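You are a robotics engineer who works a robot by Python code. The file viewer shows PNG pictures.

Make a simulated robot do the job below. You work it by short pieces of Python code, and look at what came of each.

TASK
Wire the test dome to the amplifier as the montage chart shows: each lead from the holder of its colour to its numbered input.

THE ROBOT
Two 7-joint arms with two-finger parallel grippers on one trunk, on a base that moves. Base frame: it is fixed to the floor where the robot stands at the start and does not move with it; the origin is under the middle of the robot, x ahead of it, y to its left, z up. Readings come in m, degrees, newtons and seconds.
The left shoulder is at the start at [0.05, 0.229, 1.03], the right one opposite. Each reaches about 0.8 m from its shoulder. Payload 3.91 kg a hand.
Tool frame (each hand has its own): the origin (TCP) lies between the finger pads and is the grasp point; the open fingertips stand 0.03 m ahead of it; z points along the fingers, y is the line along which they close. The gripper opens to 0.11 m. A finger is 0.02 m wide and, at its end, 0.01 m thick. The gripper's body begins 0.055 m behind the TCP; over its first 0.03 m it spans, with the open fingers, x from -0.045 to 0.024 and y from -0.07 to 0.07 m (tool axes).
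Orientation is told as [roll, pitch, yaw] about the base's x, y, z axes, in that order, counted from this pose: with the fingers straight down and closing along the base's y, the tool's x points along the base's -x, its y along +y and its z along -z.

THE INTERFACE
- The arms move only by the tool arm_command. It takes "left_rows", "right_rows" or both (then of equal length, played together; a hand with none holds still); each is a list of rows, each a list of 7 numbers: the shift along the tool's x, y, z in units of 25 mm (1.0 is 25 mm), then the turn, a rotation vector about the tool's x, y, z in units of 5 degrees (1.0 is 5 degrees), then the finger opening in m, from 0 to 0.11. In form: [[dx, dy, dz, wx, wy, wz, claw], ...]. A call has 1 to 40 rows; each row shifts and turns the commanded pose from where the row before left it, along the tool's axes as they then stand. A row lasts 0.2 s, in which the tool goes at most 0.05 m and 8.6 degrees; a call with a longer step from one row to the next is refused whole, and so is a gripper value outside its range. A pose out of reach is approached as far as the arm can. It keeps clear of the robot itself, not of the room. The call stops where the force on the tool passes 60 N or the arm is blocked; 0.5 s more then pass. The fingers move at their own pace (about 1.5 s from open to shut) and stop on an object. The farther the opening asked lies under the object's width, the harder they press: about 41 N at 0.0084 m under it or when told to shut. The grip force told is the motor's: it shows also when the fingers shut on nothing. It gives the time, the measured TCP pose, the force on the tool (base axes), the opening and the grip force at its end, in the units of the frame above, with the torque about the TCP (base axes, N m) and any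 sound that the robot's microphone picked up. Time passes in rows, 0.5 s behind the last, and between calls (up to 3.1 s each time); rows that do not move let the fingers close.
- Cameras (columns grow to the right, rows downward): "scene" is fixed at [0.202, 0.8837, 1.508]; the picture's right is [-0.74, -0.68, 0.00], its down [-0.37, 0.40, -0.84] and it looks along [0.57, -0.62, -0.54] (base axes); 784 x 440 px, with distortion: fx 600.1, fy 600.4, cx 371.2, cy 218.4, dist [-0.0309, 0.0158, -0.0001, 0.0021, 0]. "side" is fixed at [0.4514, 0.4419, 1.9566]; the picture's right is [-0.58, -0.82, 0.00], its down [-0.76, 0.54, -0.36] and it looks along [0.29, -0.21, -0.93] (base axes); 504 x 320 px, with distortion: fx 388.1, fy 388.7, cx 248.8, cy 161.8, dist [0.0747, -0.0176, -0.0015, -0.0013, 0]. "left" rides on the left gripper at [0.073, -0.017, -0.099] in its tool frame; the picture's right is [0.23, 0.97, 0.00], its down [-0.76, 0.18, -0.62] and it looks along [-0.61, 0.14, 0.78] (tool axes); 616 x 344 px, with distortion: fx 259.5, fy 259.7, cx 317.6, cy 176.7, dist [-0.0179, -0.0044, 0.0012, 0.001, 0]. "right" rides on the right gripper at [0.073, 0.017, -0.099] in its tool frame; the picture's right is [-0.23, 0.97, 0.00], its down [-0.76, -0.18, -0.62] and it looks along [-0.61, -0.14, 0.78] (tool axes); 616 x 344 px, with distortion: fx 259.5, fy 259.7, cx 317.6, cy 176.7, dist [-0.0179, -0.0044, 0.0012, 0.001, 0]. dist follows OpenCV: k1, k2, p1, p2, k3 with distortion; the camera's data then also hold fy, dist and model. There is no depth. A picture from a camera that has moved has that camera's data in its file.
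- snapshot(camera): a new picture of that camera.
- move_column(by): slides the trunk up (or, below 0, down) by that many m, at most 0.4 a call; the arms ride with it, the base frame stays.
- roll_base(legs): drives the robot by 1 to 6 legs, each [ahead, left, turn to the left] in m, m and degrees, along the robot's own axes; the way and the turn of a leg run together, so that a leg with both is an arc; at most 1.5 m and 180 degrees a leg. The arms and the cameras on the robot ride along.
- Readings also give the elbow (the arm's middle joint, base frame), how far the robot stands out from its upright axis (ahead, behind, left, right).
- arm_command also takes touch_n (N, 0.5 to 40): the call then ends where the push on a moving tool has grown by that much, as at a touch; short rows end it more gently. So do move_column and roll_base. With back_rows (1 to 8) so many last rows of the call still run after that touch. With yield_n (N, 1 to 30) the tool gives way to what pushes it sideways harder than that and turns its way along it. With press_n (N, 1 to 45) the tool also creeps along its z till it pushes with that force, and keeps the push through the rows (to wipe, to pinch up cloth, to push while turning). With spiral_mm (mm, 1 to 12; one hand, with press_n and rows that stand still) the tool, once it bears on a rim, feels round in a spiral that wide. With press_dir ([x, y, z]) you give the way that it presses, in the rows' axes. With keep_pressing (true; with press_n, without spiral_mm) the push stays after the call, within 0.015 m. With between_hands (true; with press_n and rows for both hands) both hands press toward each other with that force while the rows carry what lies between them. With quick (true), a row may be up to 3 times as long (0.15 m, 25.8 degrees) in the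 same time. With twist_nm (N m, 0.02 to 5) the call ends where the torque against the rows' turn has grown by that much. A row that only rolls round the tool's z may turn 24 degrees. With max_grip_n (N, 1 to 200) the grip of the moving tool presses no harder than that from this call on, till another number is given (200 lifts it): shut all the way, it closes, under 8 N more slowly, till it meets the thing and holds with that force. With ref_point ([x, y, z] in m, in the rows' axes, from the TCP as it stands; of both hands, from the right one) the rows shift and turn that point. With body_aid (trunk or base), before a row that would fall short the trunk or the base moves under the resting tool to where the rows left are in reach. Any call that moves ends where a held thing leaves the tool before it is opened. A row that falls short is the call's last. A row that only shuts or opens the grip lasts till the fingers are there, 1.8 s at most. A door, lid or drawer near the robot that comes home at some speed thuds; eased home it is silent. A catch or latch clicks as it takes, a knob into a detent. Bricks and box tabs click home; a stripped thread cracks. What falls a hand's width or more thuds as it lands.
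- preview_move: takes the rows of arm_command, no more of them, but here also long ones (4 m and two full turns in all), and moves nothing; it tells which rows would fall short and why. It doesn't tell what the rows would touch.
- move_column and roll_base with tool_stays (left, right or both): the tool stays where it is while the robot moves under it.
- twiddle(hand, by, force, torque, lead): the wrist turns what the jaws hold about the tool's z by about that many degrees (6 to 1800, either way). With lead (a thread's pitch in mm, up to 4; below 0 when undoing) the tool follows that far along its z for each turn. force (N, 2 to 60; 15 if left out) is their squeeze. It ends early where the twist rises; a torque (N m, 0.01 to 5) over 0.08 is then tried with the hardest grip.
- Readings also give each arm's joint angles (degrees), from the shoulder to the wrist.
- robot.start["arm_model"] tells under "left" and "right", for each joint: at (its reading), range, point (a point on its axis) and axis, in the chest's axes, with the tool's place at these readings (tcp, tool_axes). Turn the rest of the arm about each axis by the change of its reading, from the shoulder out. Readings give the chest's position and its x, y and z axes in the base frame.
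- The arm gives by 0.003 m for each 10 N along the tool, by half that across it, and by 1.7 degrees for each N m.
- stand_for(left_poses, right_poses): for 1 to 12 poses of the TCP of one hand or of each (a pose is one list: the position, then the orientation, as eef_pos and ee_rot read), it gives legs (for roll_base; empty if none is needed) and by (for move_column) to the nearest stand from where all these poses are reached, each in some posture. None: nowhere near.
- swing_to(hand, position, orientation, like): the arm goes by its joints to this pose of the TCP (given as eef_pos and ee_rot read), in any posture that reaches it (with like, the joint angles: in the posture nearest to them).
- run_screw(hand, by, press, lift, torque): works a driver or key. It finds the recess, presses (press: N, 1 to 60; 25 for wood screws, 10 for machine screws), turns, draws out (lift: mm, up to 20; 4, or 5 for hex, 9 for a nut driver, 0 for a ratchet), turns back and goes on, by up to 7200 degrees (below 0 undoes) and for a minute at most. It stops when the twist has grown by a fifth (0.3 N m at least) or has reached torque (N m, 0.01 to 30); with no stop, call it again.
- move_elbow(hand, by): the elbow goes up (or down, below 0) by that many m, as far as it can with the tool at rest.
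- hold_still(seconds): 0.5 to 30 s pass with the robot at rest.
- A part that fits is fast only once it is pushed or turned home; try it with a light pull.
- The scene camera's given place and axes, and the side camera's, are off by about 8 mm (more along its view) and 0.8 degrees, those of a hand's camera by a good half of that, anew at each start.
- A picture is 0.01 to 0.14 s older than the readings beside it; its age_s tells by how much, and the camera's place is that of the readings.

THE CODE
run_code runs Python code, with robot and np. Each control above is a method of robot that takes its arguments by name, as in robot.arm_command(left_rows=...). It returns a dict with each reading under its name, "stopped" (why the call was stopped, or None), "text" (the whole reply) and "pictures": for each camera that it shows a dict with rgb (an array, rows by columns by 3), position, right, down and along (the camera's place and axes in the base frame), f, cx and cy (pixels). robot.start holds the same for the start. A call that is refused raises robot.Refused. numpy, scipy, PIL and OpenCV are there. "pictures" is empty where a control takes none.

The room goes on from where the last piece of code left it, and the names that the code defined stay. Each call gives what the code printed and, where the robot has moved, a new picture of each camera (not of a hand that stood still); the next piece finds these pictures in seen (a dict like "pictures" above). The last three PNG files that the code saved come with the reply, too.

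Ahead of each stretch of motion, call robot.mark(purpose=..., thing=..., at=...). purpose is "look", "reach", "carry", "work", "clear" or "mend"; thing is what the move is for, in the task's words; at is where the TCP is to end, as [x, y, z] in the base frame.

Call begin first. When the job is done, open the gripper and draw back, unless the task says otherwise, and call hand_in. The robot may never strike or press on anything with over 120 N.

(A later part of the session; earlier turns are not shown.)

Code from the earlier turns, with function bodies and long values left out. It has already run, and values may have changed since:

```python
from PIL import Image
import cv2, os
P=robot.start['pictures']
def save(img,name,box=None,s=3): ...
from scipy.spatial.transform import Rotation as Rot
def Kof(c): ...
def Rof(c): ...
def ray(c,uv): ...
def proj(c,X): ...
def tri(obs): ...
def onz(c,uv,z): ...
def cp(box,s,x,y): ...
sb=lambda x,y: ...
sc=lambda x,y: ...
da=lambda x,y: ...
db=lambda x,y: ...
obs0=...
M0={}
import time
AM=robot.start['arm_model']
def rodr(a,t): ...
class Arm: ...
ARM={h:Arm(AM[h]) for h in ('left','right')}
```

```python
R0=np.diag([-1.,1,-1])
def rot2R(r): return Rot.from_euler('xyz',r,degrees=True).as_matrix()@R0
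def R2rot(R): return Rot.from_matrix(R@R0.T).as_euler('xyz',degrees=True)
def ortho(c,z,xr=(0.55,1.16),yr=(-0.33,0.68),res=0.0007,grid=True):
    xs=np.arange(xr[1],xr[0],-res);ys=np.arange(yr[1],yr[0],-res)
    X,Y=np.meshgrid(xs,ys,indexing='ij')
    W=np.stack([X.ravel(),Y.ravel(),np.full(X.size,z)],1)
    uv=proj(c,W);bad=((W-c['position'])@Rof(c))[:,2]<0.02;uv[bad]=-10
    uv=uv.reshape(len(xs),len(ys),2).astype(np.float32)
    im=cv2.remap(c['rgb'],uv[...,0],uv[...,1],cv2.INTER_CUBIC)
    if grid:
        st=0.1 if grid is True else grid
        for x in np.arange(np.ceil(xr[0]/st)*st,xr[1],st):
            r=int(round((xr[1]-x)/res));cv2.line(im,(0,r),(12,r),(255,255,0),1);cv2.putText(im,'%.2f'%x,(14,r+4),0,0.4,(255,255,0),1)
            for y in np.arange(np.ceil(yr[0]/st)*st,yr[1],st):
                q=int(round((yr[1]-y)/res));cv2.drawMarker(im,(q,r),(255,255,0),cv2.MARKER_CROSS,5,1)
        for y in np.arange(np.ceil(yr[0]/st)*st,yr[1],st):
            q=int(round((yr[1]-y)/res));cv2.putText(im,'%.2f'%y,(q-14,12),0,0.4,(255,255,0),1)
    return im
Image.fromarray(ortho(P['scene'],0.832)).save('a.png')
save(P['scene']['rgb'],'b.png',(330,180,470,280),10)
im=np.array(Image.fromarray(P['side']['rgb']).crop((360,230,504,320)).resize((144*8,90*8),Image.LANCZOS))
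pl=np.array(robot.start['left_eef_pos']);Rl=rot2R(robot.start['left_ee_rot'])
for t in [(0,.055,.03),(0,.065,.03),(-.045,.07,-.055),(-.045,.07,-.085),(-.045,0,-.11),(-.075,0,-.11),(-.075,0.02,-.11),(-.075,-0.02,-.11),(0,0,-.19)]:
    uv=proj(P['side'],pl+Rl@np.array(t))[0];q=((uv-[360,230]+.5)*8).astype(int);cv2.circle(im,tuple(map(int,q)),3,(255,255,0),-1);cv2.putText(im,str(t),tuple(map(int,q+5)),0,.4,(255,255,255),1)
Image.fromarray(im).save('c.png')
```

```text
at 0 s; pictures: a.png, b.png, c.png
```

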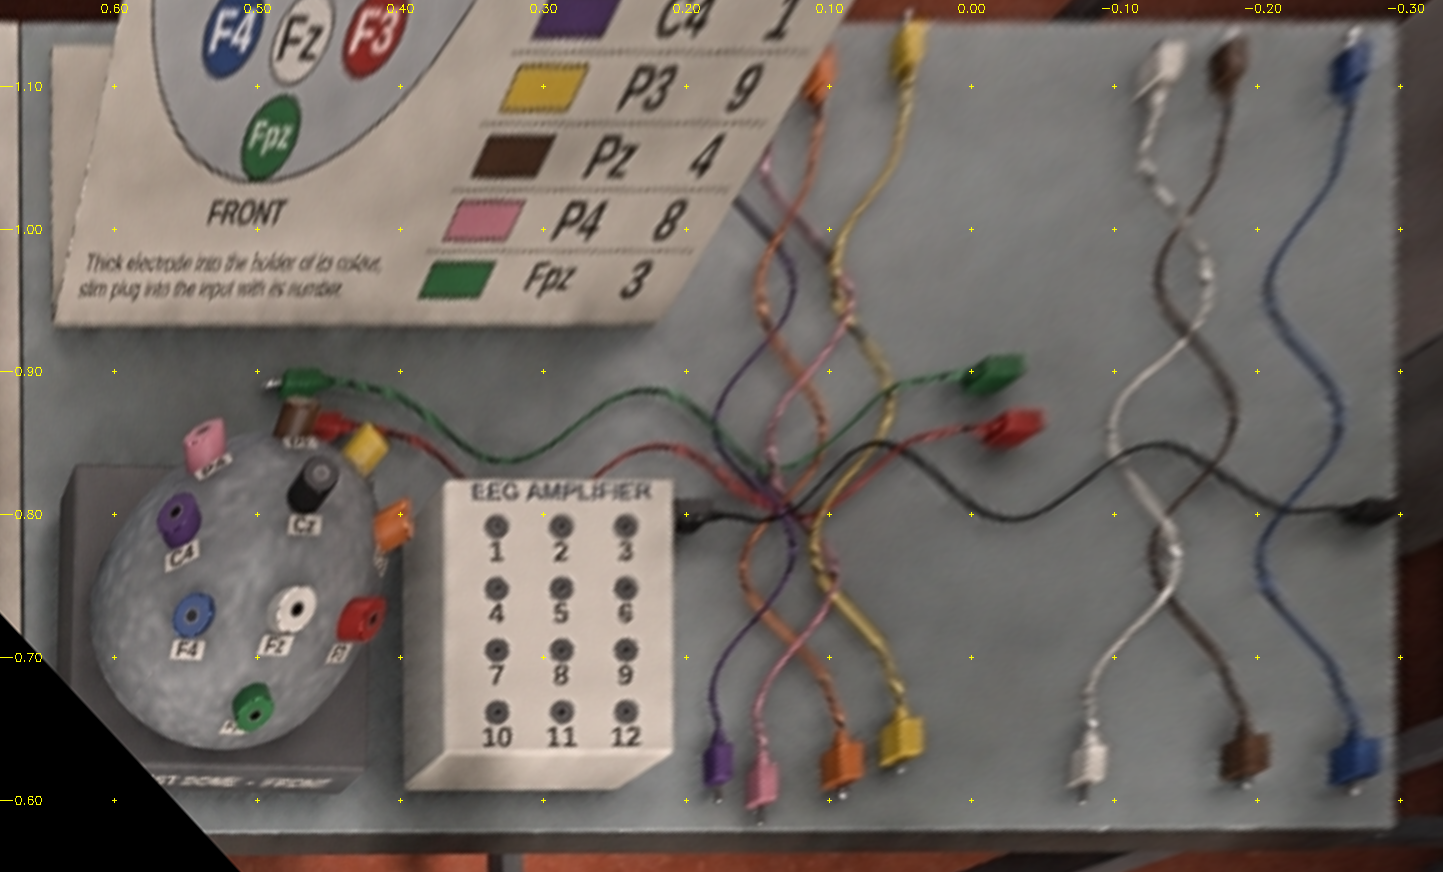

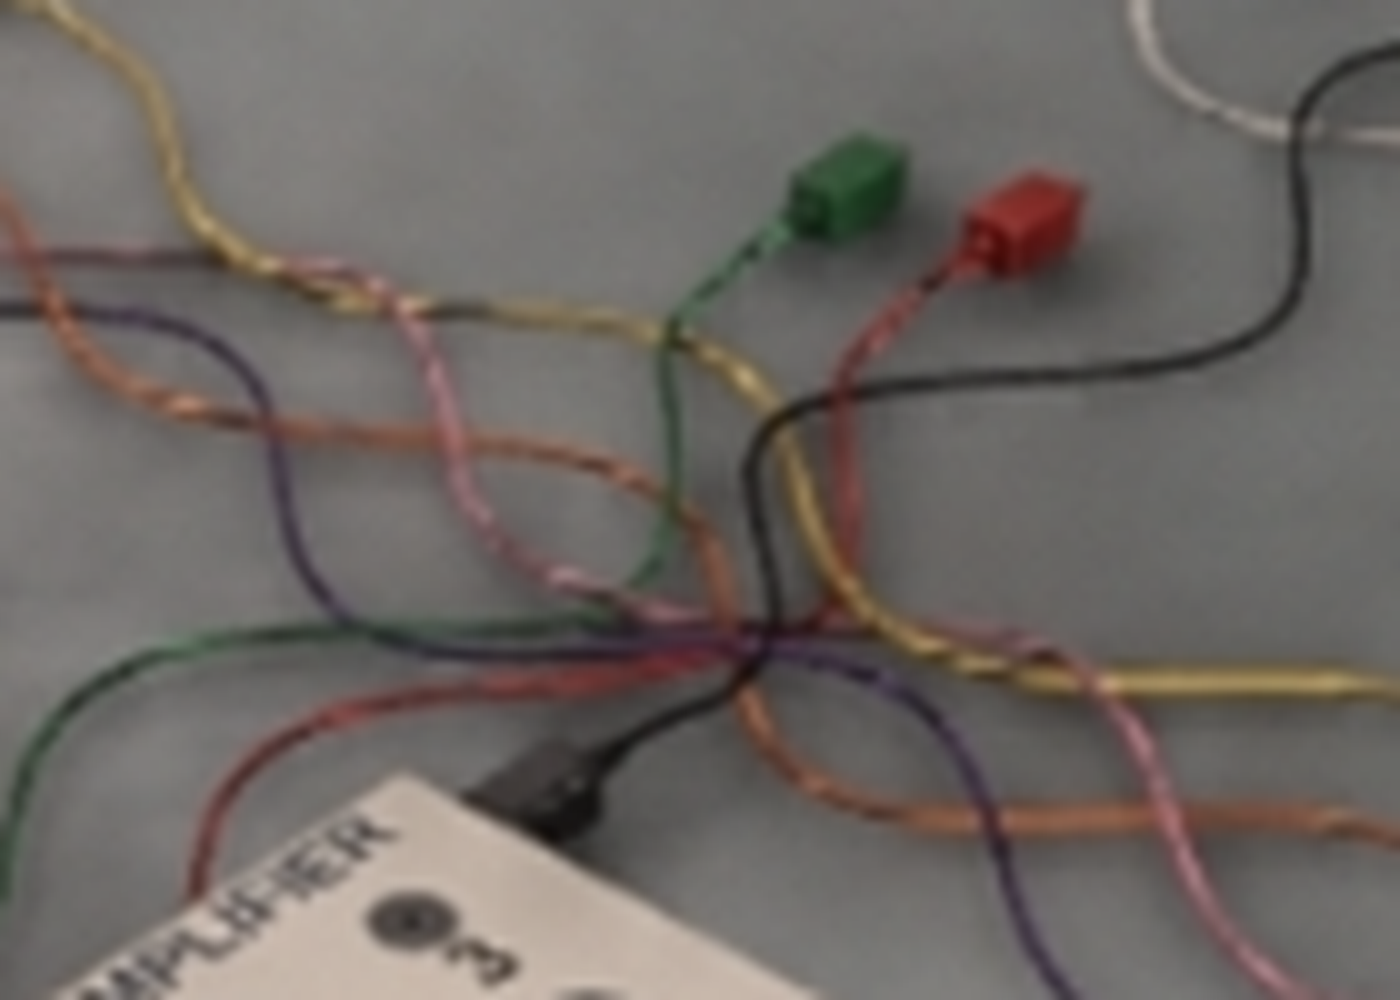

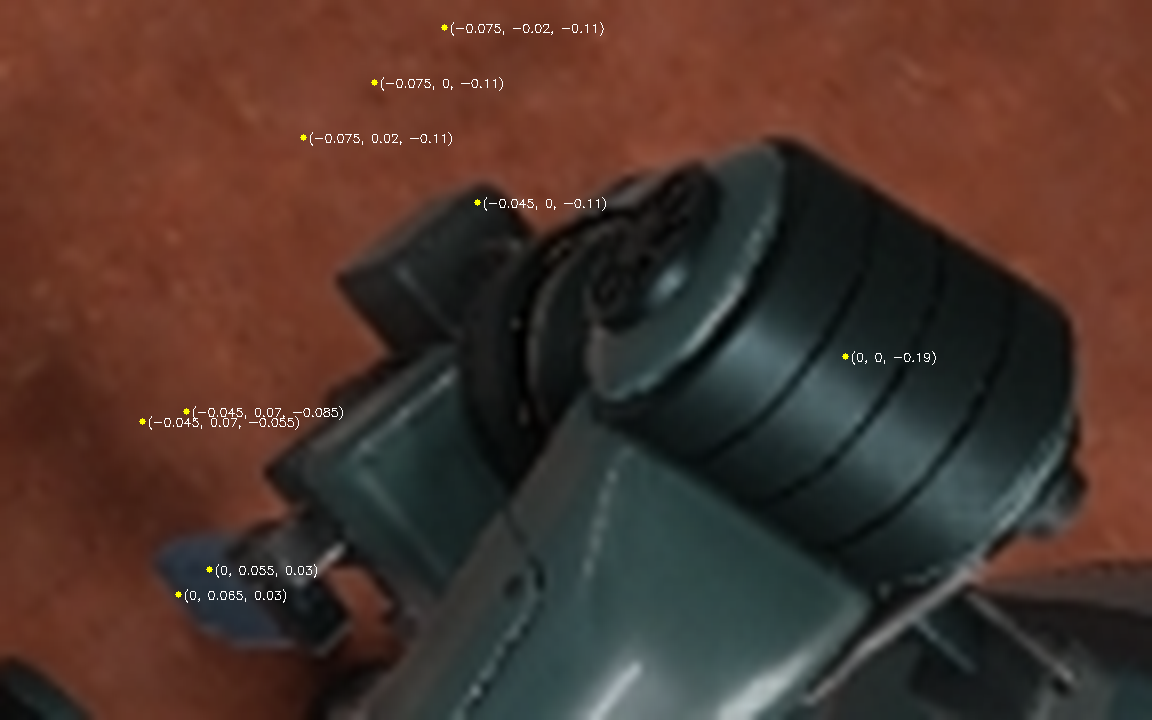

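```python
def Rx(t):c,s=np.cos(t),np.sin(t);return np.array([[1,0,0],[0,c,-s],[0,s,c]])
def Ry(t):c,s=np.cos(t),np.sin(t);return np.array([[c,0,s],[0,1,0],[-s,0,c]])
def Rz(t):c,s=np.cos(t),np.sin(t);return np.array([[c,-s,0],[s,c,0],[0,0,1]])
unit=lambda v:np.array(v,float)/np.linalg.norm(v)
SG={'left':1,'right':-1}
UA=np.array([0.02,0,-0.31]);LA=np.array([-0.02,0,-0.30])
def fk(h,q,chest,hd=0):
    q=np.radians(q);Rb=Rz(np.radians(hd));S=np.array(chest)+Rb@[0.05,0.229*SG[h],0]
    R3=Rb@Ry(-q[0])@Rx(SG[h]*q[1])@Rz(q[2]);E=S+R3@UA;R4=R3@Ry(-q[3]);W=E+R4@LA
    R7=R4@Rz(q[4])@Ry(-q[5])@Rz(q[6]);return W+R7@[0,0,-0.19],R7@R0,S,E,W
for h in ARM: print(fk(h,robot.start[h+'_joint angles'],robot.start['chest position'])[0],robot.start[h+'_eef_pos'])
LIM=np.array(AM['left']['range'])
def ikall(h,p,R,chest,hd=0,n=72):
    Rb=Rz(np.radians(hd));S=np.array(chest)+Rb@[0.05,0.229*SG[h],0];W=np.array(p)-0.19*R[:,2]
    v=Rb.T@(W-S);d=np.linalg.norm(v);a=np.linalg.norm(UA);b=np.linalg.norm(LA)
    c=(d*d-a*a-b*b)/(2*a*b)
    if abs(c)>1: return np.zeros((0,7)),np.zeros((0,3))
    q4=np.arccos(c)+np.arctan2(.02,.31)+np.arctan2(.02,.30)
    w=UA+Ry(-q4)@LA
    Ra=Rot.align_vectors([v],[w])[0]
    R3=(Rot.from_rotvec(np.outer(np.linspace(0,2*np.pi,n,endpoint=False),v/d))*Ra)
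    E=S+R3.apply(UA)@Rb.T
    e=R3.as_euler('YXZ');R47=(R3*Rot.from_matrix(Ry(-q4))).inv()*Rot.from_matrix(Rb.T@R@R0);f=R47.as_euler('ZYZ')
    wr=lambda x:(x+np.pi)%(2*np.pi)-np.pi
    out=[];Es=[]
    for s1 in (0,1):
        e1=e if s1==0 else np.stack([e[:,0]+np.pi,np.pi-e[:,1],e[:,2]+np.pi],1)
        for s2 in (0,1):
            f1=f if s2==0 else np.stack([f[:,0]+np.pi,-f[:,1],f[:,2]+np.pi],1)
            q=np.degrees(wr(np.stack([-e1[:,0],SG[h]*e1[:,1],e1[:,2],np.full(n,q4),f1[:,0],-f1[:,1],f1[:,2]],1)))
            out.append(q);Es.append(E)
    q=np.concatenate(out);E=np.concatenate(Es)
    ok=((q>=LIM[:,0])&(q<=LIM[:,1])).all(1)
    return q[ok],E[ok]
def margin(q): return np.minimum(q-LIM[:,0],LIM[:,1]-q).min(-1)
def best(h,p,R,chest,hd=0):
    q,E=ikall(h,p,R,chest,hd)
    if len(q)==0: return -1,None
    El=(E-chest)@Rz(np.radians(hd))
    ok=(E[:,2]>0.97)&((El[:,1]*SG[h]>0.2)|(El[:,0]>0.24))&(q[:,1]<85)
    if not ok.any(): return -1,None
    q=q[ok];m=margin(q);i=m.argmax();return m[i],q[i]
def Rpin(pin,up,a):
    # tool axes when the pin points along pin and the plug's camera-side face looks along up
    pin=unit(pin);up=unit(np.array(up)-np.dot(up,pin)*pin);a=np.radians(a)
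    z=np.cos(a)*pin-np.sin(a)*up;x=np.sin(a)*pin+np.cos(a)*up
    return np.stack([x,np.cross(z,x),z],1)
A0=42
def pickpose(xy,ang,a=A0):
    R=Rpin([np.cos(np.radians(ang)),np.sin(np.radians(ang)),0],[0,0,1],a);return np.array([xy[0],xy[1],0.842])-0.022*R[:,2],R
def amppose(k,ang,a=A0):
    R=Rpin([0,0,-1],[np.cos(np.radians(ang)),np.sin(np.radians(ang)),0],a);return M0['in%d'%k]+[0,0,0.017]-0.022*R[:,2],R
DC=np.array([0.691,0.543,0.870])
def domepose(c,roll=0,a=A0):
    n=unit(M0['h_'+c]-DC);up=np.array([0,0,1.]) if c!='black' else np.array([-1.,0,0])
    up=rodr(n,np.radians(roll))@up
    R=Rpin(-n,up,a);return M0['h_'+c]+0.017*n-0.022*R[:,2],R
for c in 'white red blue green purple pink black orange yellow brown'.split():
    v=M0['h_'+c]-DC;print(c,np.linalg.norm(v).round(4),np.degrees(np.arccos(unit(v)[2])).round(1),np.degrees(np.arctan2(v[1],v[0])).round(1))
poses={'purpN':pickpose(M0['purpleN'],180),'yelN':pickpose(M0['yellowN'],180),'whiN':pickpose(M0['whiteN'],180),'broN':pickpose(M0['brownN'],180),'bluN':pickpose(M0['blueN'],180),
'yelF':pickpose(M0['yellowF'],0),'whiF':pickpose(M0['whiteF'],0),'bluF':pickpose(M0['blueF'],0),'greR':pickpose(M0['greenR'],-90),'blaR':pickpose(M0['blackR'],-90),'greL':pickpose(M0['greenL'],90),'blaL':pickpose((.79,.23),90),
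'trail':pickpose((.92,.08),-35),'a1x':amppose(1,180),'a1d':amppose(1,225),'a1y':amppose(1,270),'a12x':amppose(12,180),'a12d':amppose(12,225),'a12y':amppose(12,270)}
for c in 'white blue green purple pink black orange brown'.split(): poses['d'+c[:3]]=domepose(c)
print(' '*26+' '.join('%5s'%k for k in poses))
for ch in [(0.27,0.15,1.15),(0.27,0.15,1.25),(0.35,0.15,1.15),(0.35,0.15,1.25),(0.35,0.25,1.2),(0.35,0.05,1.2),(0.4,0.15,1.2)]:
    for h in ('left','right'):
        print('%-20s %5s'%(str(ch),h),' '.join('%5d'%best(h,*v,np.array(ch))[0] for v in poses.values()))
```

```text
[0.3153 0.158  1.1804] [0.315, 0.1584, 1.1782]
[ 0.1804 -0.5176  0.9811] [0.3108, -0.1673, 1.2062]
white 0.1034 34.8 178.9
red 0.1029 46.8 -135.5
blue 0.1036 46.6 133.5
green 0.101 64.8 179.1
purple 0.104 40.7 88.4
pink 0.1048 43.6 43.8
black 0.1043 0.5 -22.6
orange 0.103 41.3 -90.2
yellow 0.1038 44.7 -45.8
brown 0.1051 33.0 -1.4
                          purpN  yelN  whiN  broN  bluN  yelF  whiF  bluF  greR  blaR  greL  blaL trail   a1x   a1d   a1y  a12x  a12d  a12y  dwhi  dblu  dgre  dpur  dpin  dbla  dora  dbro
(0.27, 0.15, 1.15)    left    26     8    -1    -1    -1    -1    -1    -1    -1    -1    24     8    31    14    23    18    -1    14    20    18    21     4    24    27    11    31    32
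(0.27, 0.15, 1.15)   right    21    23    20    16    16    -1    -1    -1    -1    23    -1    40    23    -1    17    20     8    25    35    -1    -1    -1    -1    -1    -1    -1    -1
(0.27, 0.15, 1.25)    left    25    -1    -1    -1    -1    -1    -1    -1    -1    -1    -1    -1    23    23    24    21     8    15    18    29    36    11    39    37    15    35    42
(0.27, 0.15, 1.25)   right    15    25    24    21    19    -1    -1    -1    -1    28    -1    34    14    -1    15    16    12    32    39    -1    -1    -1    -1    -1    -1    -1    -1
(0.35, 0.15, 1.15)    left    33    18    -1    -1    -1    -1    -1    -1    27    -1    20    12    39    -1    10    17    -1     4    22    12    20    -1    20    23    -1    16    27
(0.35, 0.15, 1.15)   right    29    29    25    18    13    29    43    40    16    18    -1    48    27    -1    16    24     0    16    21    -1    -1    -1    -1    -1    -1    -1    -1
(0.35, 0.15, 1.25)    left    32    13    -1    -1    -1    -1    -1    -1    18    -1    24    11    34    10    17    19     0    12    18    16    22     2    32    38     3    18    30
(0.35, 0.15, 1.25)   right    25    31    30    25    24    -1    32    -1    15    23    -1    44    27    -1    17    23     5    26    30    -1    -1    -1    -1    -1    -1    -1    -1
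(0.35, 0.25, 1.2)     left    22    -1    -1    -1    -1    -1    -1    -1    -1    -1    19    -1    18     8    19    18     5     8    11     6     7    -1    20    33    -1    13    21
(0.35, 0.25, 1.2)    right    32    27    22    17    25    37    36    -1    20    26     8    50    32    14    32    42     9     4    13    -1    -1    -1    -1    -1    -1    -1    -1
(0.35, 0.05, 1.2)     left    30    31    12    -1    -1    -1    -1    -1    40    -1    25    16    48     7    10    17    -1    -1    14    24    34    14    31    30    16    24    31
(0.35, 0.05, 1.2)    right     9    30    31    27    22    -1    39    41    -1    18    -1    29    10    -1    -1     3    -1    10    21    -1    -1    -1    -1    -1    -1    -1    -1
(0.4, 0.15, 1.2)      left    35    20    -1    -1    -1    -1    -1    -1    30    -1    19    13    40    -1     7    17    -1     4    20     6    14    -1    21    21    -1     6    19
(0.4, 0.15, 1.2)     right    30    33    29    23    21    36    55    43    16    17    -1    45    25    -1    16    25    -1    17    18    -1    -1    -1    -1    -1    -1    -1    -1
at 0 s; pictures: none, as the robot has not moved
```

```python
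def fk(h,q,chest,hd=0):
    s=SG[h];q=np.radians(q);Rb=Rz(np.radians(hd));S=np.array(chest)+Rb@[0.05,0.229*s,0]
    R3=Rb@Ry(-q[0])@Rx(s*q[1])@Rz(s*q[2]);E=S+R3@UA;R4=R3@Ry(-q[3]);W=E+R4@LA
    R7=R4@Rz(s*q[4])@Ry(-q[5])@Rz(s*q[6]);return W+R7@[0,0,-0.19],R7@R0,S,E,W
_ik=ikall
def ikall(h,p,R,chest,hd=0,n=72):
    q,E=_ik(h,p,R,chest,hd,n);q=q.copy();q[:,[2,4,6]]*=SG[h];return q,E
for h in ARM: print(fk(h,robot.start[h+'_joint angles'],robot.start['chest position'])[0],robot.start[h+'_eef_pos'])
print('legs',onz(P['right'],(310,71),0),onz(P['left'],(210,46),0),onz(P['left'],(396,91),0),onz(P['left'],(551,132),0))
for uv in [(548,350),(535,350)]:
    o,d=ray(P['scene'],uv);print('leg edge at x=.6',o+d*(0.6-o[0])/d[0])
print('bar',[ (lambda o,d:o+d*(-0.25-o[1])/d[1])(*ray(P['scene'],uv)) for uv in [(445,360),(522,405)]])
A0=38
pp=lambda xy,ang:pickpose(xy,ang,A0)
RP={'purpN':[pp(M0['purpleN'],180)],'whiN':[pp(M0['whiteN'],180)],'yelF':[pp(M0['yellowF'],0)],'oraF':[pp((1.095,.115),0)],'broF':[pp(M0['brownF'],0)],'bluF':[pp(M0['blueF'],0)],'blaR':[pp(M0['blackR'],-90)],
 'a1':[amppose(1,g,A0) for g in (240,270)],'a7':[amppose(7,g,A0) for g in (240,270)],'a11':[amppose(11,g,A0) for g in (240,270)],'a12':[amppose(12,g,A0) for g in (240,270)]}
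LP={'yelN':[pp(M0['yellowN'],180)],'greR':[pp(M0['greenR'],-90)],'redR':[pp(M0['redR'],-90)],'greL':[pp(M0['greenL'],90)],'blaL':[pp((.79,.23),90)],'trail':[pp((.92,.08),-35)],'trail2':[pp((.65,.0),-90)],'a2':[amppose(2,g,A0) for g in (180,225,270)],'a3':[amppose(3,g,A0) for g in (180,225,270)]}
for c in 'white blue green pink'.split(): LP['d'+c[:3]]=[domepose(c,r,A0) for r in (-40,0,40)]
res=[]
for x in (0.3,0.34,0.38):
  for y in (0.06,0.11,0.16):
    for z in (1.14,1.2):
      for hd in (0,8):
        ch=np.array([x,y,z])
        m=[max(best('right',*v,ch,hd)[0] for v in vs) for vs in RP.values()]+[max(best('left',*v,ch,hd)[0] for v in vs) for vs in LP.values()]
        res.append((np.minimum(m,20).sum(),(x,y,z,hd),m))
res.sort(key=lambda r:-r[0])
print(' '*24+' '.join('%5s'%k for k in list(RP)+list(LP)))
for r in res[:12]: print('%-23s'%str(r[1]),' '.join('%5d'%m for m in r[2]))
```

```text
[0.3153 0.158  1.1804] [0.315, 0.1584, 1.1782]
[ 0.3104 -0.1666  1.2081] [0.3108, -0.1673, 1.2062]
legs [ 0.6026 -0.27    0.    ] [ 0.6092 -0.2759  0.    ] [0.6106 0.628  0.    ] [0.6188 1.5718 0.    ]
leg edge at x=.6 [ 0.6    -0.1912  0.4422]
leg edge at x=.6 [ 0.6    -0.1107  0.5019]
bar [array([ 0.9314, -0.25  ,  0.1312]), array([ 0.6603, -0.25  ,  0.1405])]
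                        purpN  whiN  yelF  oraF  broF  bluF  blaR    a1    a7   a11   a12  yelN  greR  redR  greL  blaL trail trail2    a2    a3  dwhi  dblu  dgre  dpin
(0.38, 0.11, 1.2, 8)       31    32    40    32    59    55    15    24    23    28    23    14    23    26    20     8    37    34    20    21    23    28    19    37
(0.38, 0.06, 1.2, 8)       22    33    32    21    61    58    14    15    13    19    27    22    31    34    22    14    44    29    19    20    28    28    25    35
(0.38, 0.11, 1.2, 0)       22    29    26    16    55    46    16    15    15    21    28    24    36    38    19    13    47    28    19    19    24    31    19    31
(0.34, 0.06, 1.14, 8)      23    29    29    17    55    48    12    15    15    21    28    20    28    32    22    13    42    28    19    20    26    26    29    28
(0.34, 0.11, 1.14, 8)      30    25    38    29    50    42    13    25    24    29    24    12    19    24    20     7    35    33    19    23    22    25    18    33
(0.38, 0.06, 1.14, 8)      24    30    36    26    61    56    11    15    13    18    25    24    34    37    19    13    46    21    20    20    28    28    26    29
(0.38, 0.11, 1.14, 8)      33    28    44    36    58    49    11    25    22    27    19    16    27    29    18     8    39    26    20    20    22    27    15    31
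(0.34, 0.11, 1.2, 8)       28    28    33    23    54    45    17    24    24    30    28     9    14    20    23     7    33    40    23    24    30    31    22    39
(0.38, 0.11, 1.14, 0)      23    26    30    22    53    43    13    15    14    20    24    26    39    40    16    13    44    20    19    20    24    32    15    28
(0.38, 0.16, 1.2, 0)       29    27    34    26    51    47    18    24    24    27    20    15    27    29    17     8    38    29    20    21    15    31     9    35
(0.34, 0.16, 1.14, 0)      27    21    30    22    41    38    16    24    24    29    22    14    25    28    17     7    38    33    19    22    21    29     7    28
(0.34, 0.11, 1.14, 0)      21    25    21     7    45    46    14    14    15    22    30    23    34    36    18    12    46    27    19    20    29    30    17    27
at 0 s; pictures: none, as the robot has not moved
```

```python
LOG=[]
robot.mark(purpose='reach',thing='leads on the table',at=[0.54,-0.04,1.35])
r=robot.move_column(by=0.14);print(r['stopped'],r['chest position'])
r=robot.roll_base(legs=[[0.225,0.09,5]]);print(r['text']);ST=r
```

```text
None [-0.0002, -0.0003, 1.1682]
time_s: 4.4
left_eef_pos: [0.5202, 0.2847, 1.3183]
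left_ee_rot: [0.0, -0.1, 5.1]
left_contact_force: [0.0, 0.1, -0.2]
left_moment: [-0.02, 0.01, -0.01]
left_width: 0.11
left_gripper_force: 0.0
left_joint angles: [140.0, 37.8, -87.4, 96.3, -43.4, 115.3, -109.3]
left_elbow: [0.3974, 0.5158, 1.3642]
right_eef_pos: [0.543, -0.039, 1.3466]
right_ee_rot: [-0.1, 0.0, 5.1]
right_contact_force: [-0.1, 0.0, -0.3]
right_moment: [-0.02, 0.0, 0.01]
right_width: 0.11
right_gripper_force: 0.1
right_joint angles: [150.3, 36.6, -97.9, 91.4, -38.4, 115.3, -116.4]
right_elbow: [0.436, -0.2803, 1.3943]
trunk travel left (down, up): [-0.389, 0.114]
robot x, y, heading: [0.2153, 0.1029, 5.1]
stands out: [0.361, 0.295, 0.465, 0.464]
chest position: [0.2187, 0.0991, 1.1689]
chest axes: [[0.9961, 0.0884, -0.0003], [-0.0884, 0.9961, -0.0001], [0.0003, 0.0001, 1.0]]
at 4 s; pictures: scene, right, left, side
```

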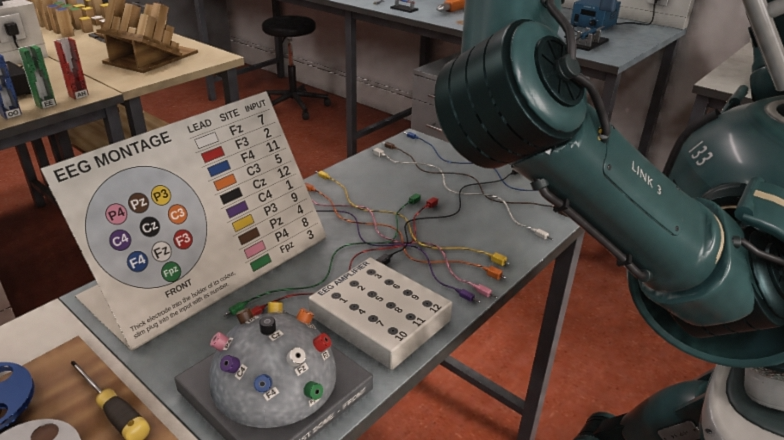

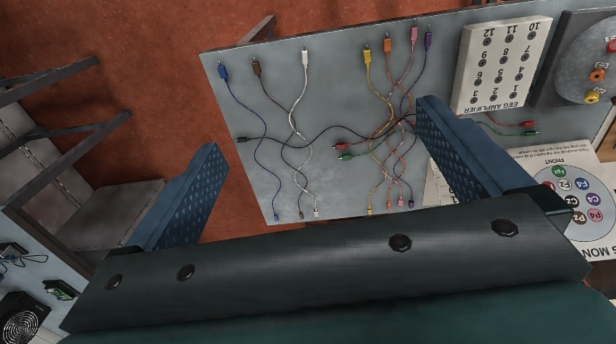

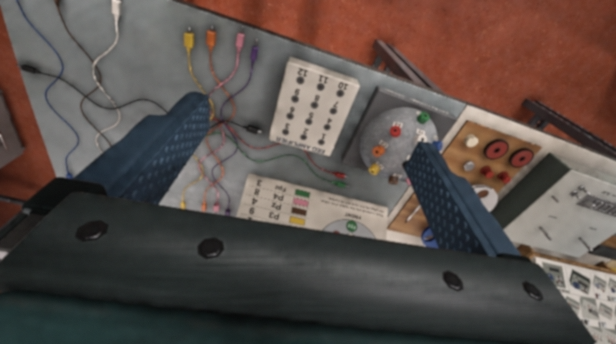

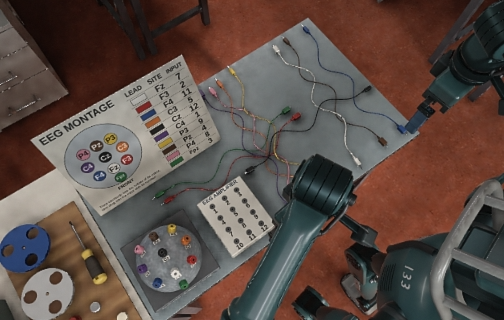

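```python
PICS=[]
def keep(tag,pics,st=None):
    st=st or ST
    for k,v in pics.items():
        d=dict(v);d['cam']=k;d['tag']=tag
        if k in('left','right'): d['p']=np.array(st[k+'_eef_pos']);d['R']=rot2R(st[k+'_ee_rot']);d['w']=st[k+'_width']
        PICS.append(d)
keep('start',P,robot.start);keep('s1',seen)
def over(c,pts,box,s,name,labels=None,col=(255,255,0)):
    im=Image.fromarray(c['rgb']).crop(box);im=np.array(im.resize((int(im.width*s),int(im.height*s)),Image.LANCZOS))
    for i,X in enumerate(pts):
        q=((proj(c,X)[0]-box[:2]+.5)*s-.5);q=tuple(int(round(t)) for t in q);cv2.circle(im,q,2,col,-1)
        if labels: cv2.putText(im,labels[i],(q[0]+4,q[1]-3),0,.4,col,1)
    if name: Image.fromarray(im).save(name)
    return im
ch=np.array(ST['chest position']);Rb=Rz(np.radians(5.1))
pts=[];lb=[]
for dx in (0.1,0.15,0.2,0.25,0.3):
    for z in (0.5,0.6,0.7,0.8,0.9,1.0,1.1,1.2):
        X=ch+Rb@[dx,0,0];X[2]=z;pts.append(X);lb.append('%.2f/%.1f'%(dx,z))
over(seen['scene'],pts,(520,100,784,440),3,'a.png',lb)
over(seen['side'],pts,(280,180,504,320),6,'b.png',lb)
save(seen['right']['rgb'],'c.png',(190,0,616,230),3.5)
```

```text
at 4 s; pictures: a.png, b.png, c.png
```

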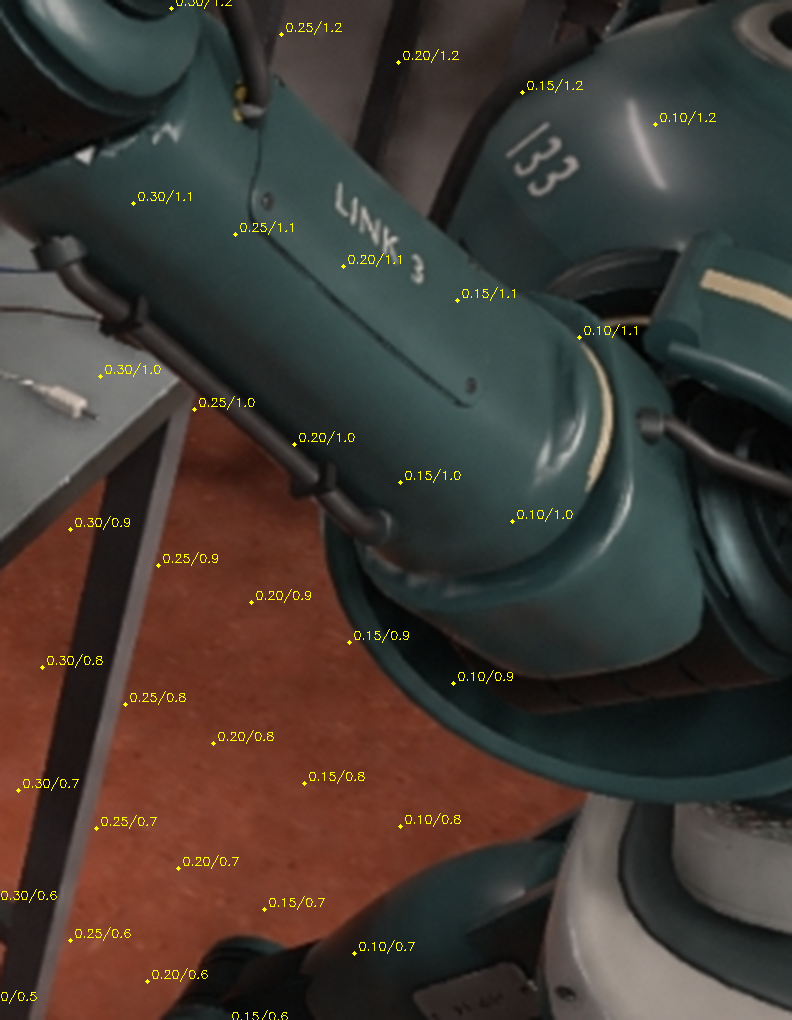

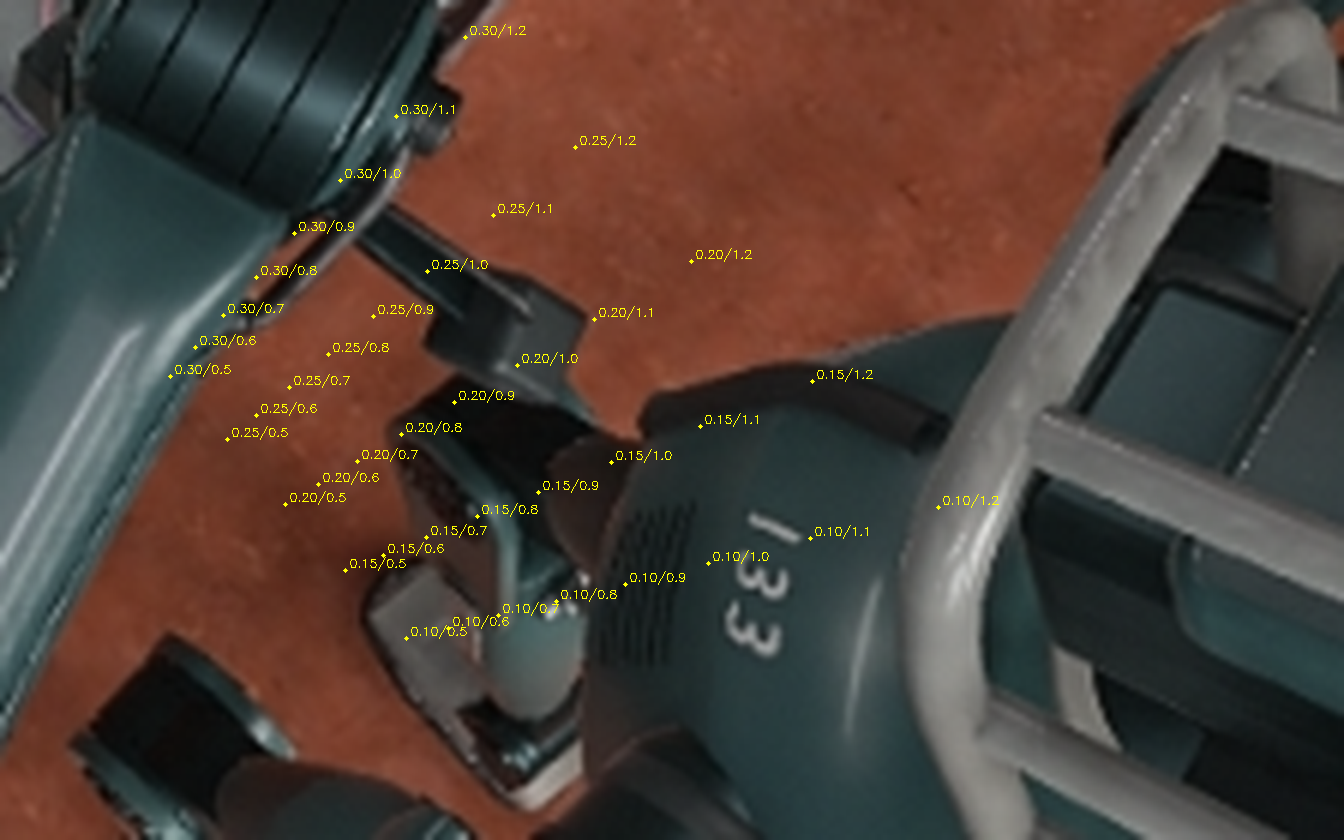

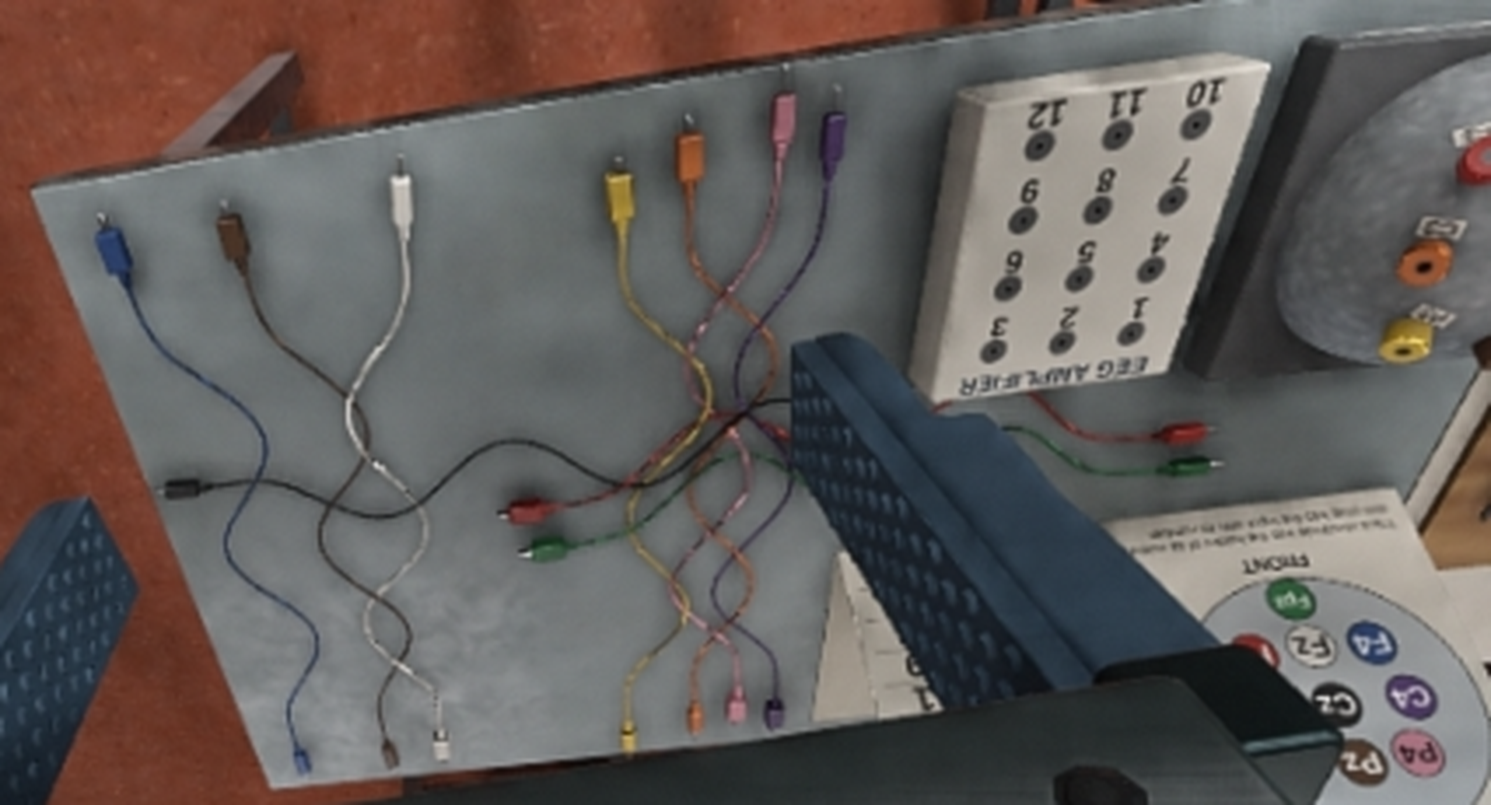

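```python
P6=lambda p,R:[float(v) for v in p]+[float(v) for v in R2rot(R)]
rp=[P6(*v[-1]) for v in RP.values()]
lp=[P6(*LP[k][0]) for k in ['yelN','greR','redR','greL','blaL','trail','a2','a3']]+[P6(*domepose(c,0,A0)) for c in ['white','blue','green','pink']]
t=time.time()
print(robot.stand_for(left_poses=lp,right_poses=rp)['text']);print(time.time()-t)
for d in PICS:
    if d['cam'] in('left','right'):
        print(d['cam'],d['R'].T@(d['position']-d['p']),(d['R'].T@Rof(d)).T.ravel())
save(seen['left']['rgb'],'a.png',(160,10,460,200),5)
save(seen['right']['rgb'],'b.png',(430,0,616,150),7)
```

```text
legs: [[0.15, -0.075, 0.0]]
by: -0.2
0.5443024635314941
right [ 0.0745  0.0185 -0.0989] [-0.2267  0.974  -0.0005 -0.7595 -0.1771 -0.626  -0.6098 -0.1415  0.7798]
left [ 0.0726 -0.0179 -0.0996] [ 0.2292  0.9734 -0.0004 -0.7611  0.179  -0.6235 -0.6068  0.1432  0.7818]
right [ 0.0725  0.0178 -0.0997] [-0.2294  0.9733 -0.0037 -0.7612 -0.1818 -0.6225 -0.6065 -0.14    0.7826]
left [ 0.0739 -0.0186 -0.0985] [ 0.2288  0.9735  0.0024 -0.7613  0.1804 -0.6227 -0.6067  0.1407  0.7824]
at 4 s; pictures: scene, side, a.png, b.png
```

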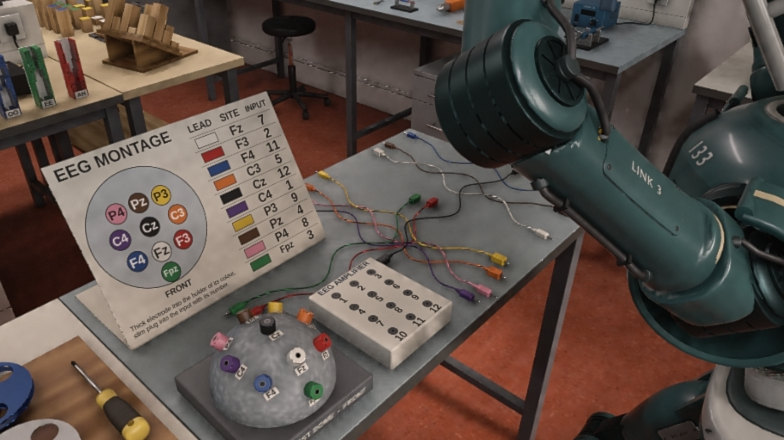

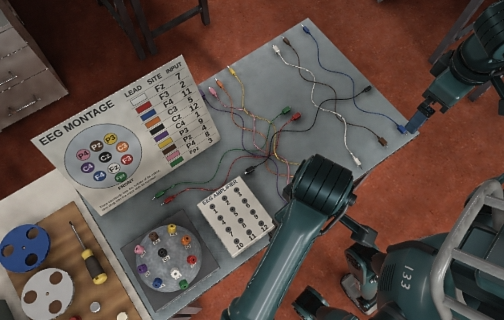

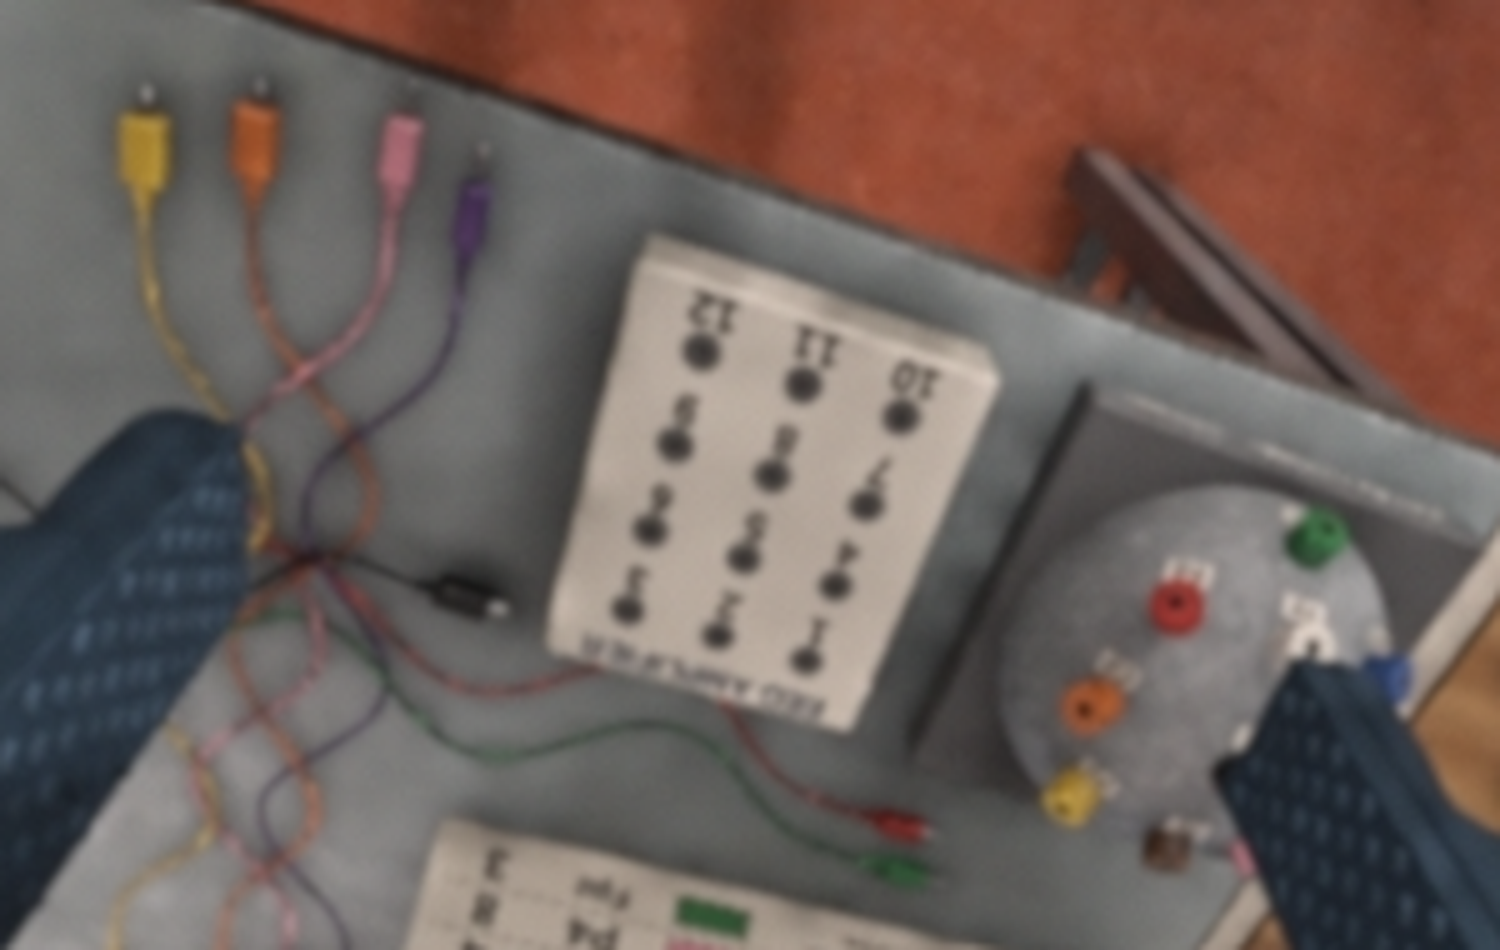

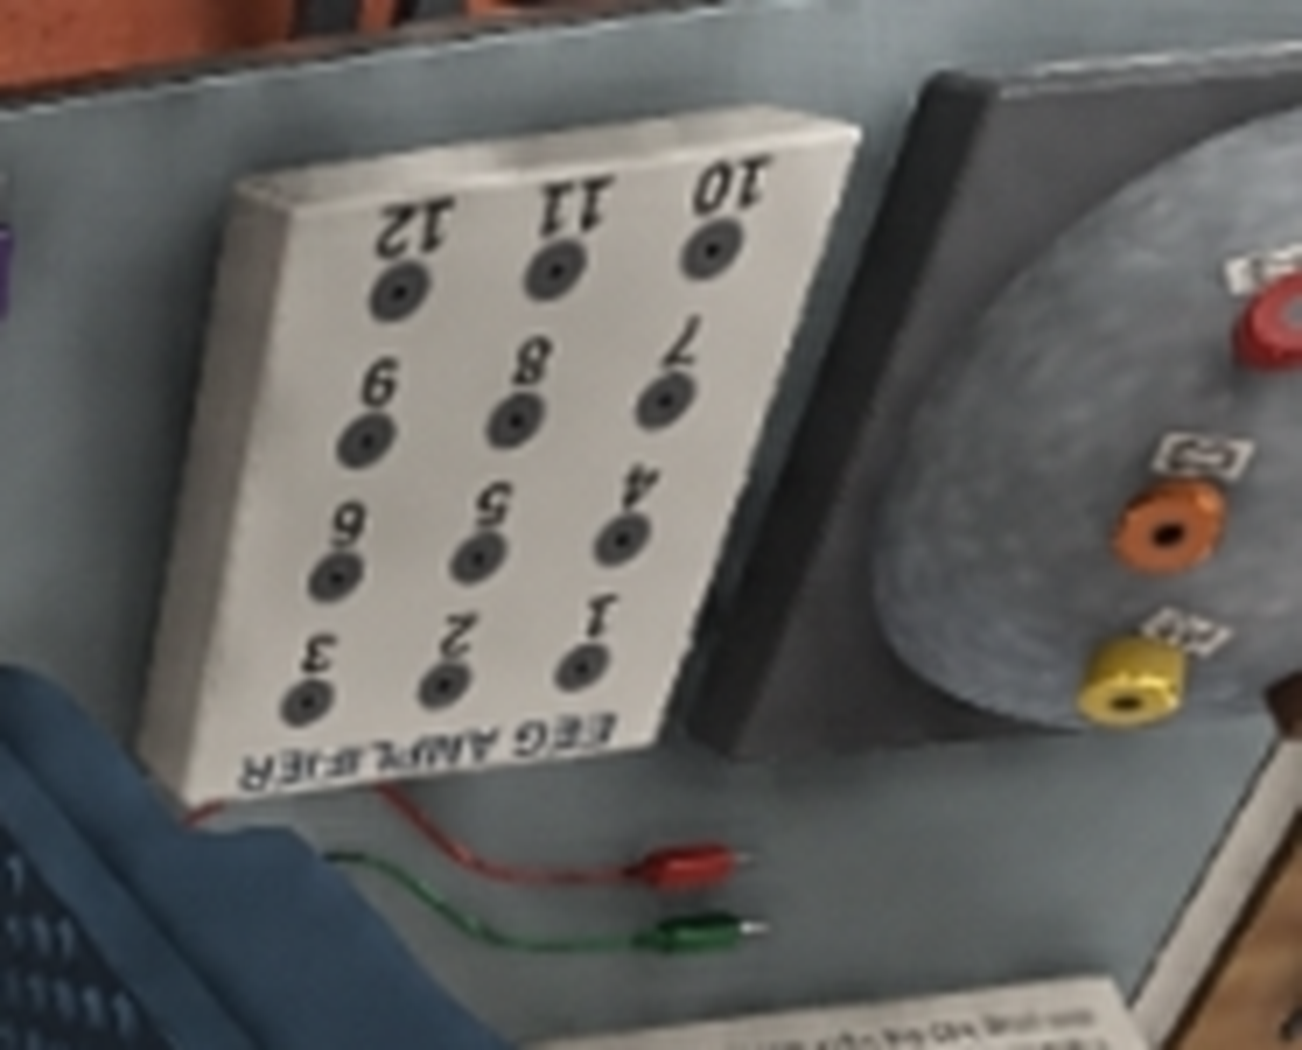

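```python
for k,v in RP.items(): print('R',k,robot.stand_for(right_poses=[P6(*v[-1])])['text'].replace('\n',' '))
for k,v in LP.items(): print('L',k,robot.stand_for(left_poses=[P6(*v[0 if k[0]!='d' else 1])])['text'].replace('\n',' '))
r=robot.preview_move(left_rows=[[-8,4,8,0,0,0,0.03]]);print(r)
```

```text
R purpN legs: [[0.075, 0.075, 0.0]] by: -0.1
R whiN legs: [[0.075, 0.0, 0.0]] by: 0.0
R yelF legs: [[0.225, 0.075, 0.0]] by: 0.0
R oraF legs: [[0.225, 0.075, 0.0]] by: 0.0
R broF legs: [[0.225, 0.075, 0.0]] by: 0.0
R bluF legs: [[0.15, -0.075, 0.0]] by: -0.1
R blaR legs: [[0.075, 0.0, 0.0]] by: 0.0
R a1 legs: [[0.075, 0.075, 0.0]] by: 0.0
R a7 legs: [[0.0, 0.075, 0.0]] by: 0.0
R a11 legs: [] by: 0.0
R a12 legs: [] by: 0.0
L yelN legs: [[0.15, -0.075, 0.0]] by: 0.0
L greR legs: [[0.15, -0.075, 0.0]] by: -0.2
L redR legs: [[0.15, -0.075, 0.0]] by: -0.1
L greL legs: [[0.15, 0.0, 0.0]] by: -0.1
L blaL legs: [[0.15, -0.075, 0.0]] by: 0.0
L trail legs: [[0.15, 0.0, 0.0]] by: 0.0
L trail2 legs: [] by: 0.0
L a2 legs: [] by: 0.0
L a3 legs: [] by: 0.0
L dwhi legs: [] by: 0.0
L dblu legs: [] by: 0.0
L dgre legs: [] by: 0.0
L dpin legs: [[0.075, 0.075, 0.0]] by: 0.0
{'stopped': None, 'text': 'every row is in reach', 'every row is in reach': '', 'pictures': {}}
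at 4 s; pictures: scene, side
```

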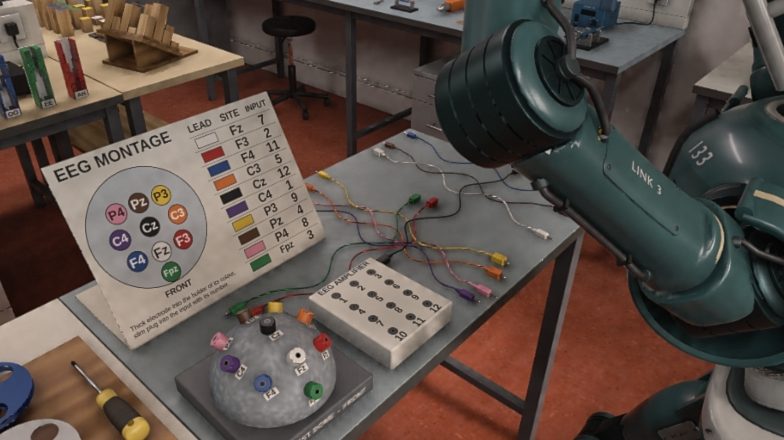

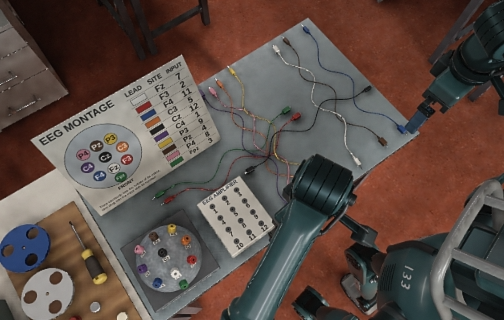

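```python
robot.mark(purpose='reach',thing='leads on the table',at=[0.69,-0.04,1.35])
r=robot.roll_base(legs=[[0.145,-0.01,0]]);ST=r
def brief(r,hs=('left','right')):
    print('t',r.get('time_s'),'stopped',r['stopped'],'chest',r['chest position'])
    for h in hs: print(h,r[h+'_eef_pos'],r[h+'_ee_rot'],'F',r[h+'_contact_force'],'M',r[h+'_moment'],'w',r[h+'_width'],r[h+'_gripper_force'],'q',r[h+'_joint angles'])
    known=set(robot.start.keys())
    ex={k:v for k,v in r.items() if k not in known}
    if ex: print(ex)
brief(r);print(r['robot x, y, heading'],list(r['pictures']))
```

```text
t 5.6 stopped None chest [0.3721, 0.1007, 1.1686]
left [0.6721, 0.286, 1.3173] [0.0, 0.3, 5.0] F [0.9, -0.7, -1.1] M [-0.01, 0.03, 0.03] w 0.11 0.1 q [140.0, 37.7, -87.4, 96.2, -43.4, 115.4, -109.3]
right [0.6953, -0.0367, 1.3449] [0.1, 0.3, 4.9] F [0.4, -0.3, -1.0] M [-0.02, 0.06, 0.02] w 0.11 0.1 q [150.3, 36.6, -97.9, 91.3, -38.4, 115.3, -116.4]
[0.3683, 0.1034, 4.9] []
at 6 s; pictures: scene, right, left, side
```

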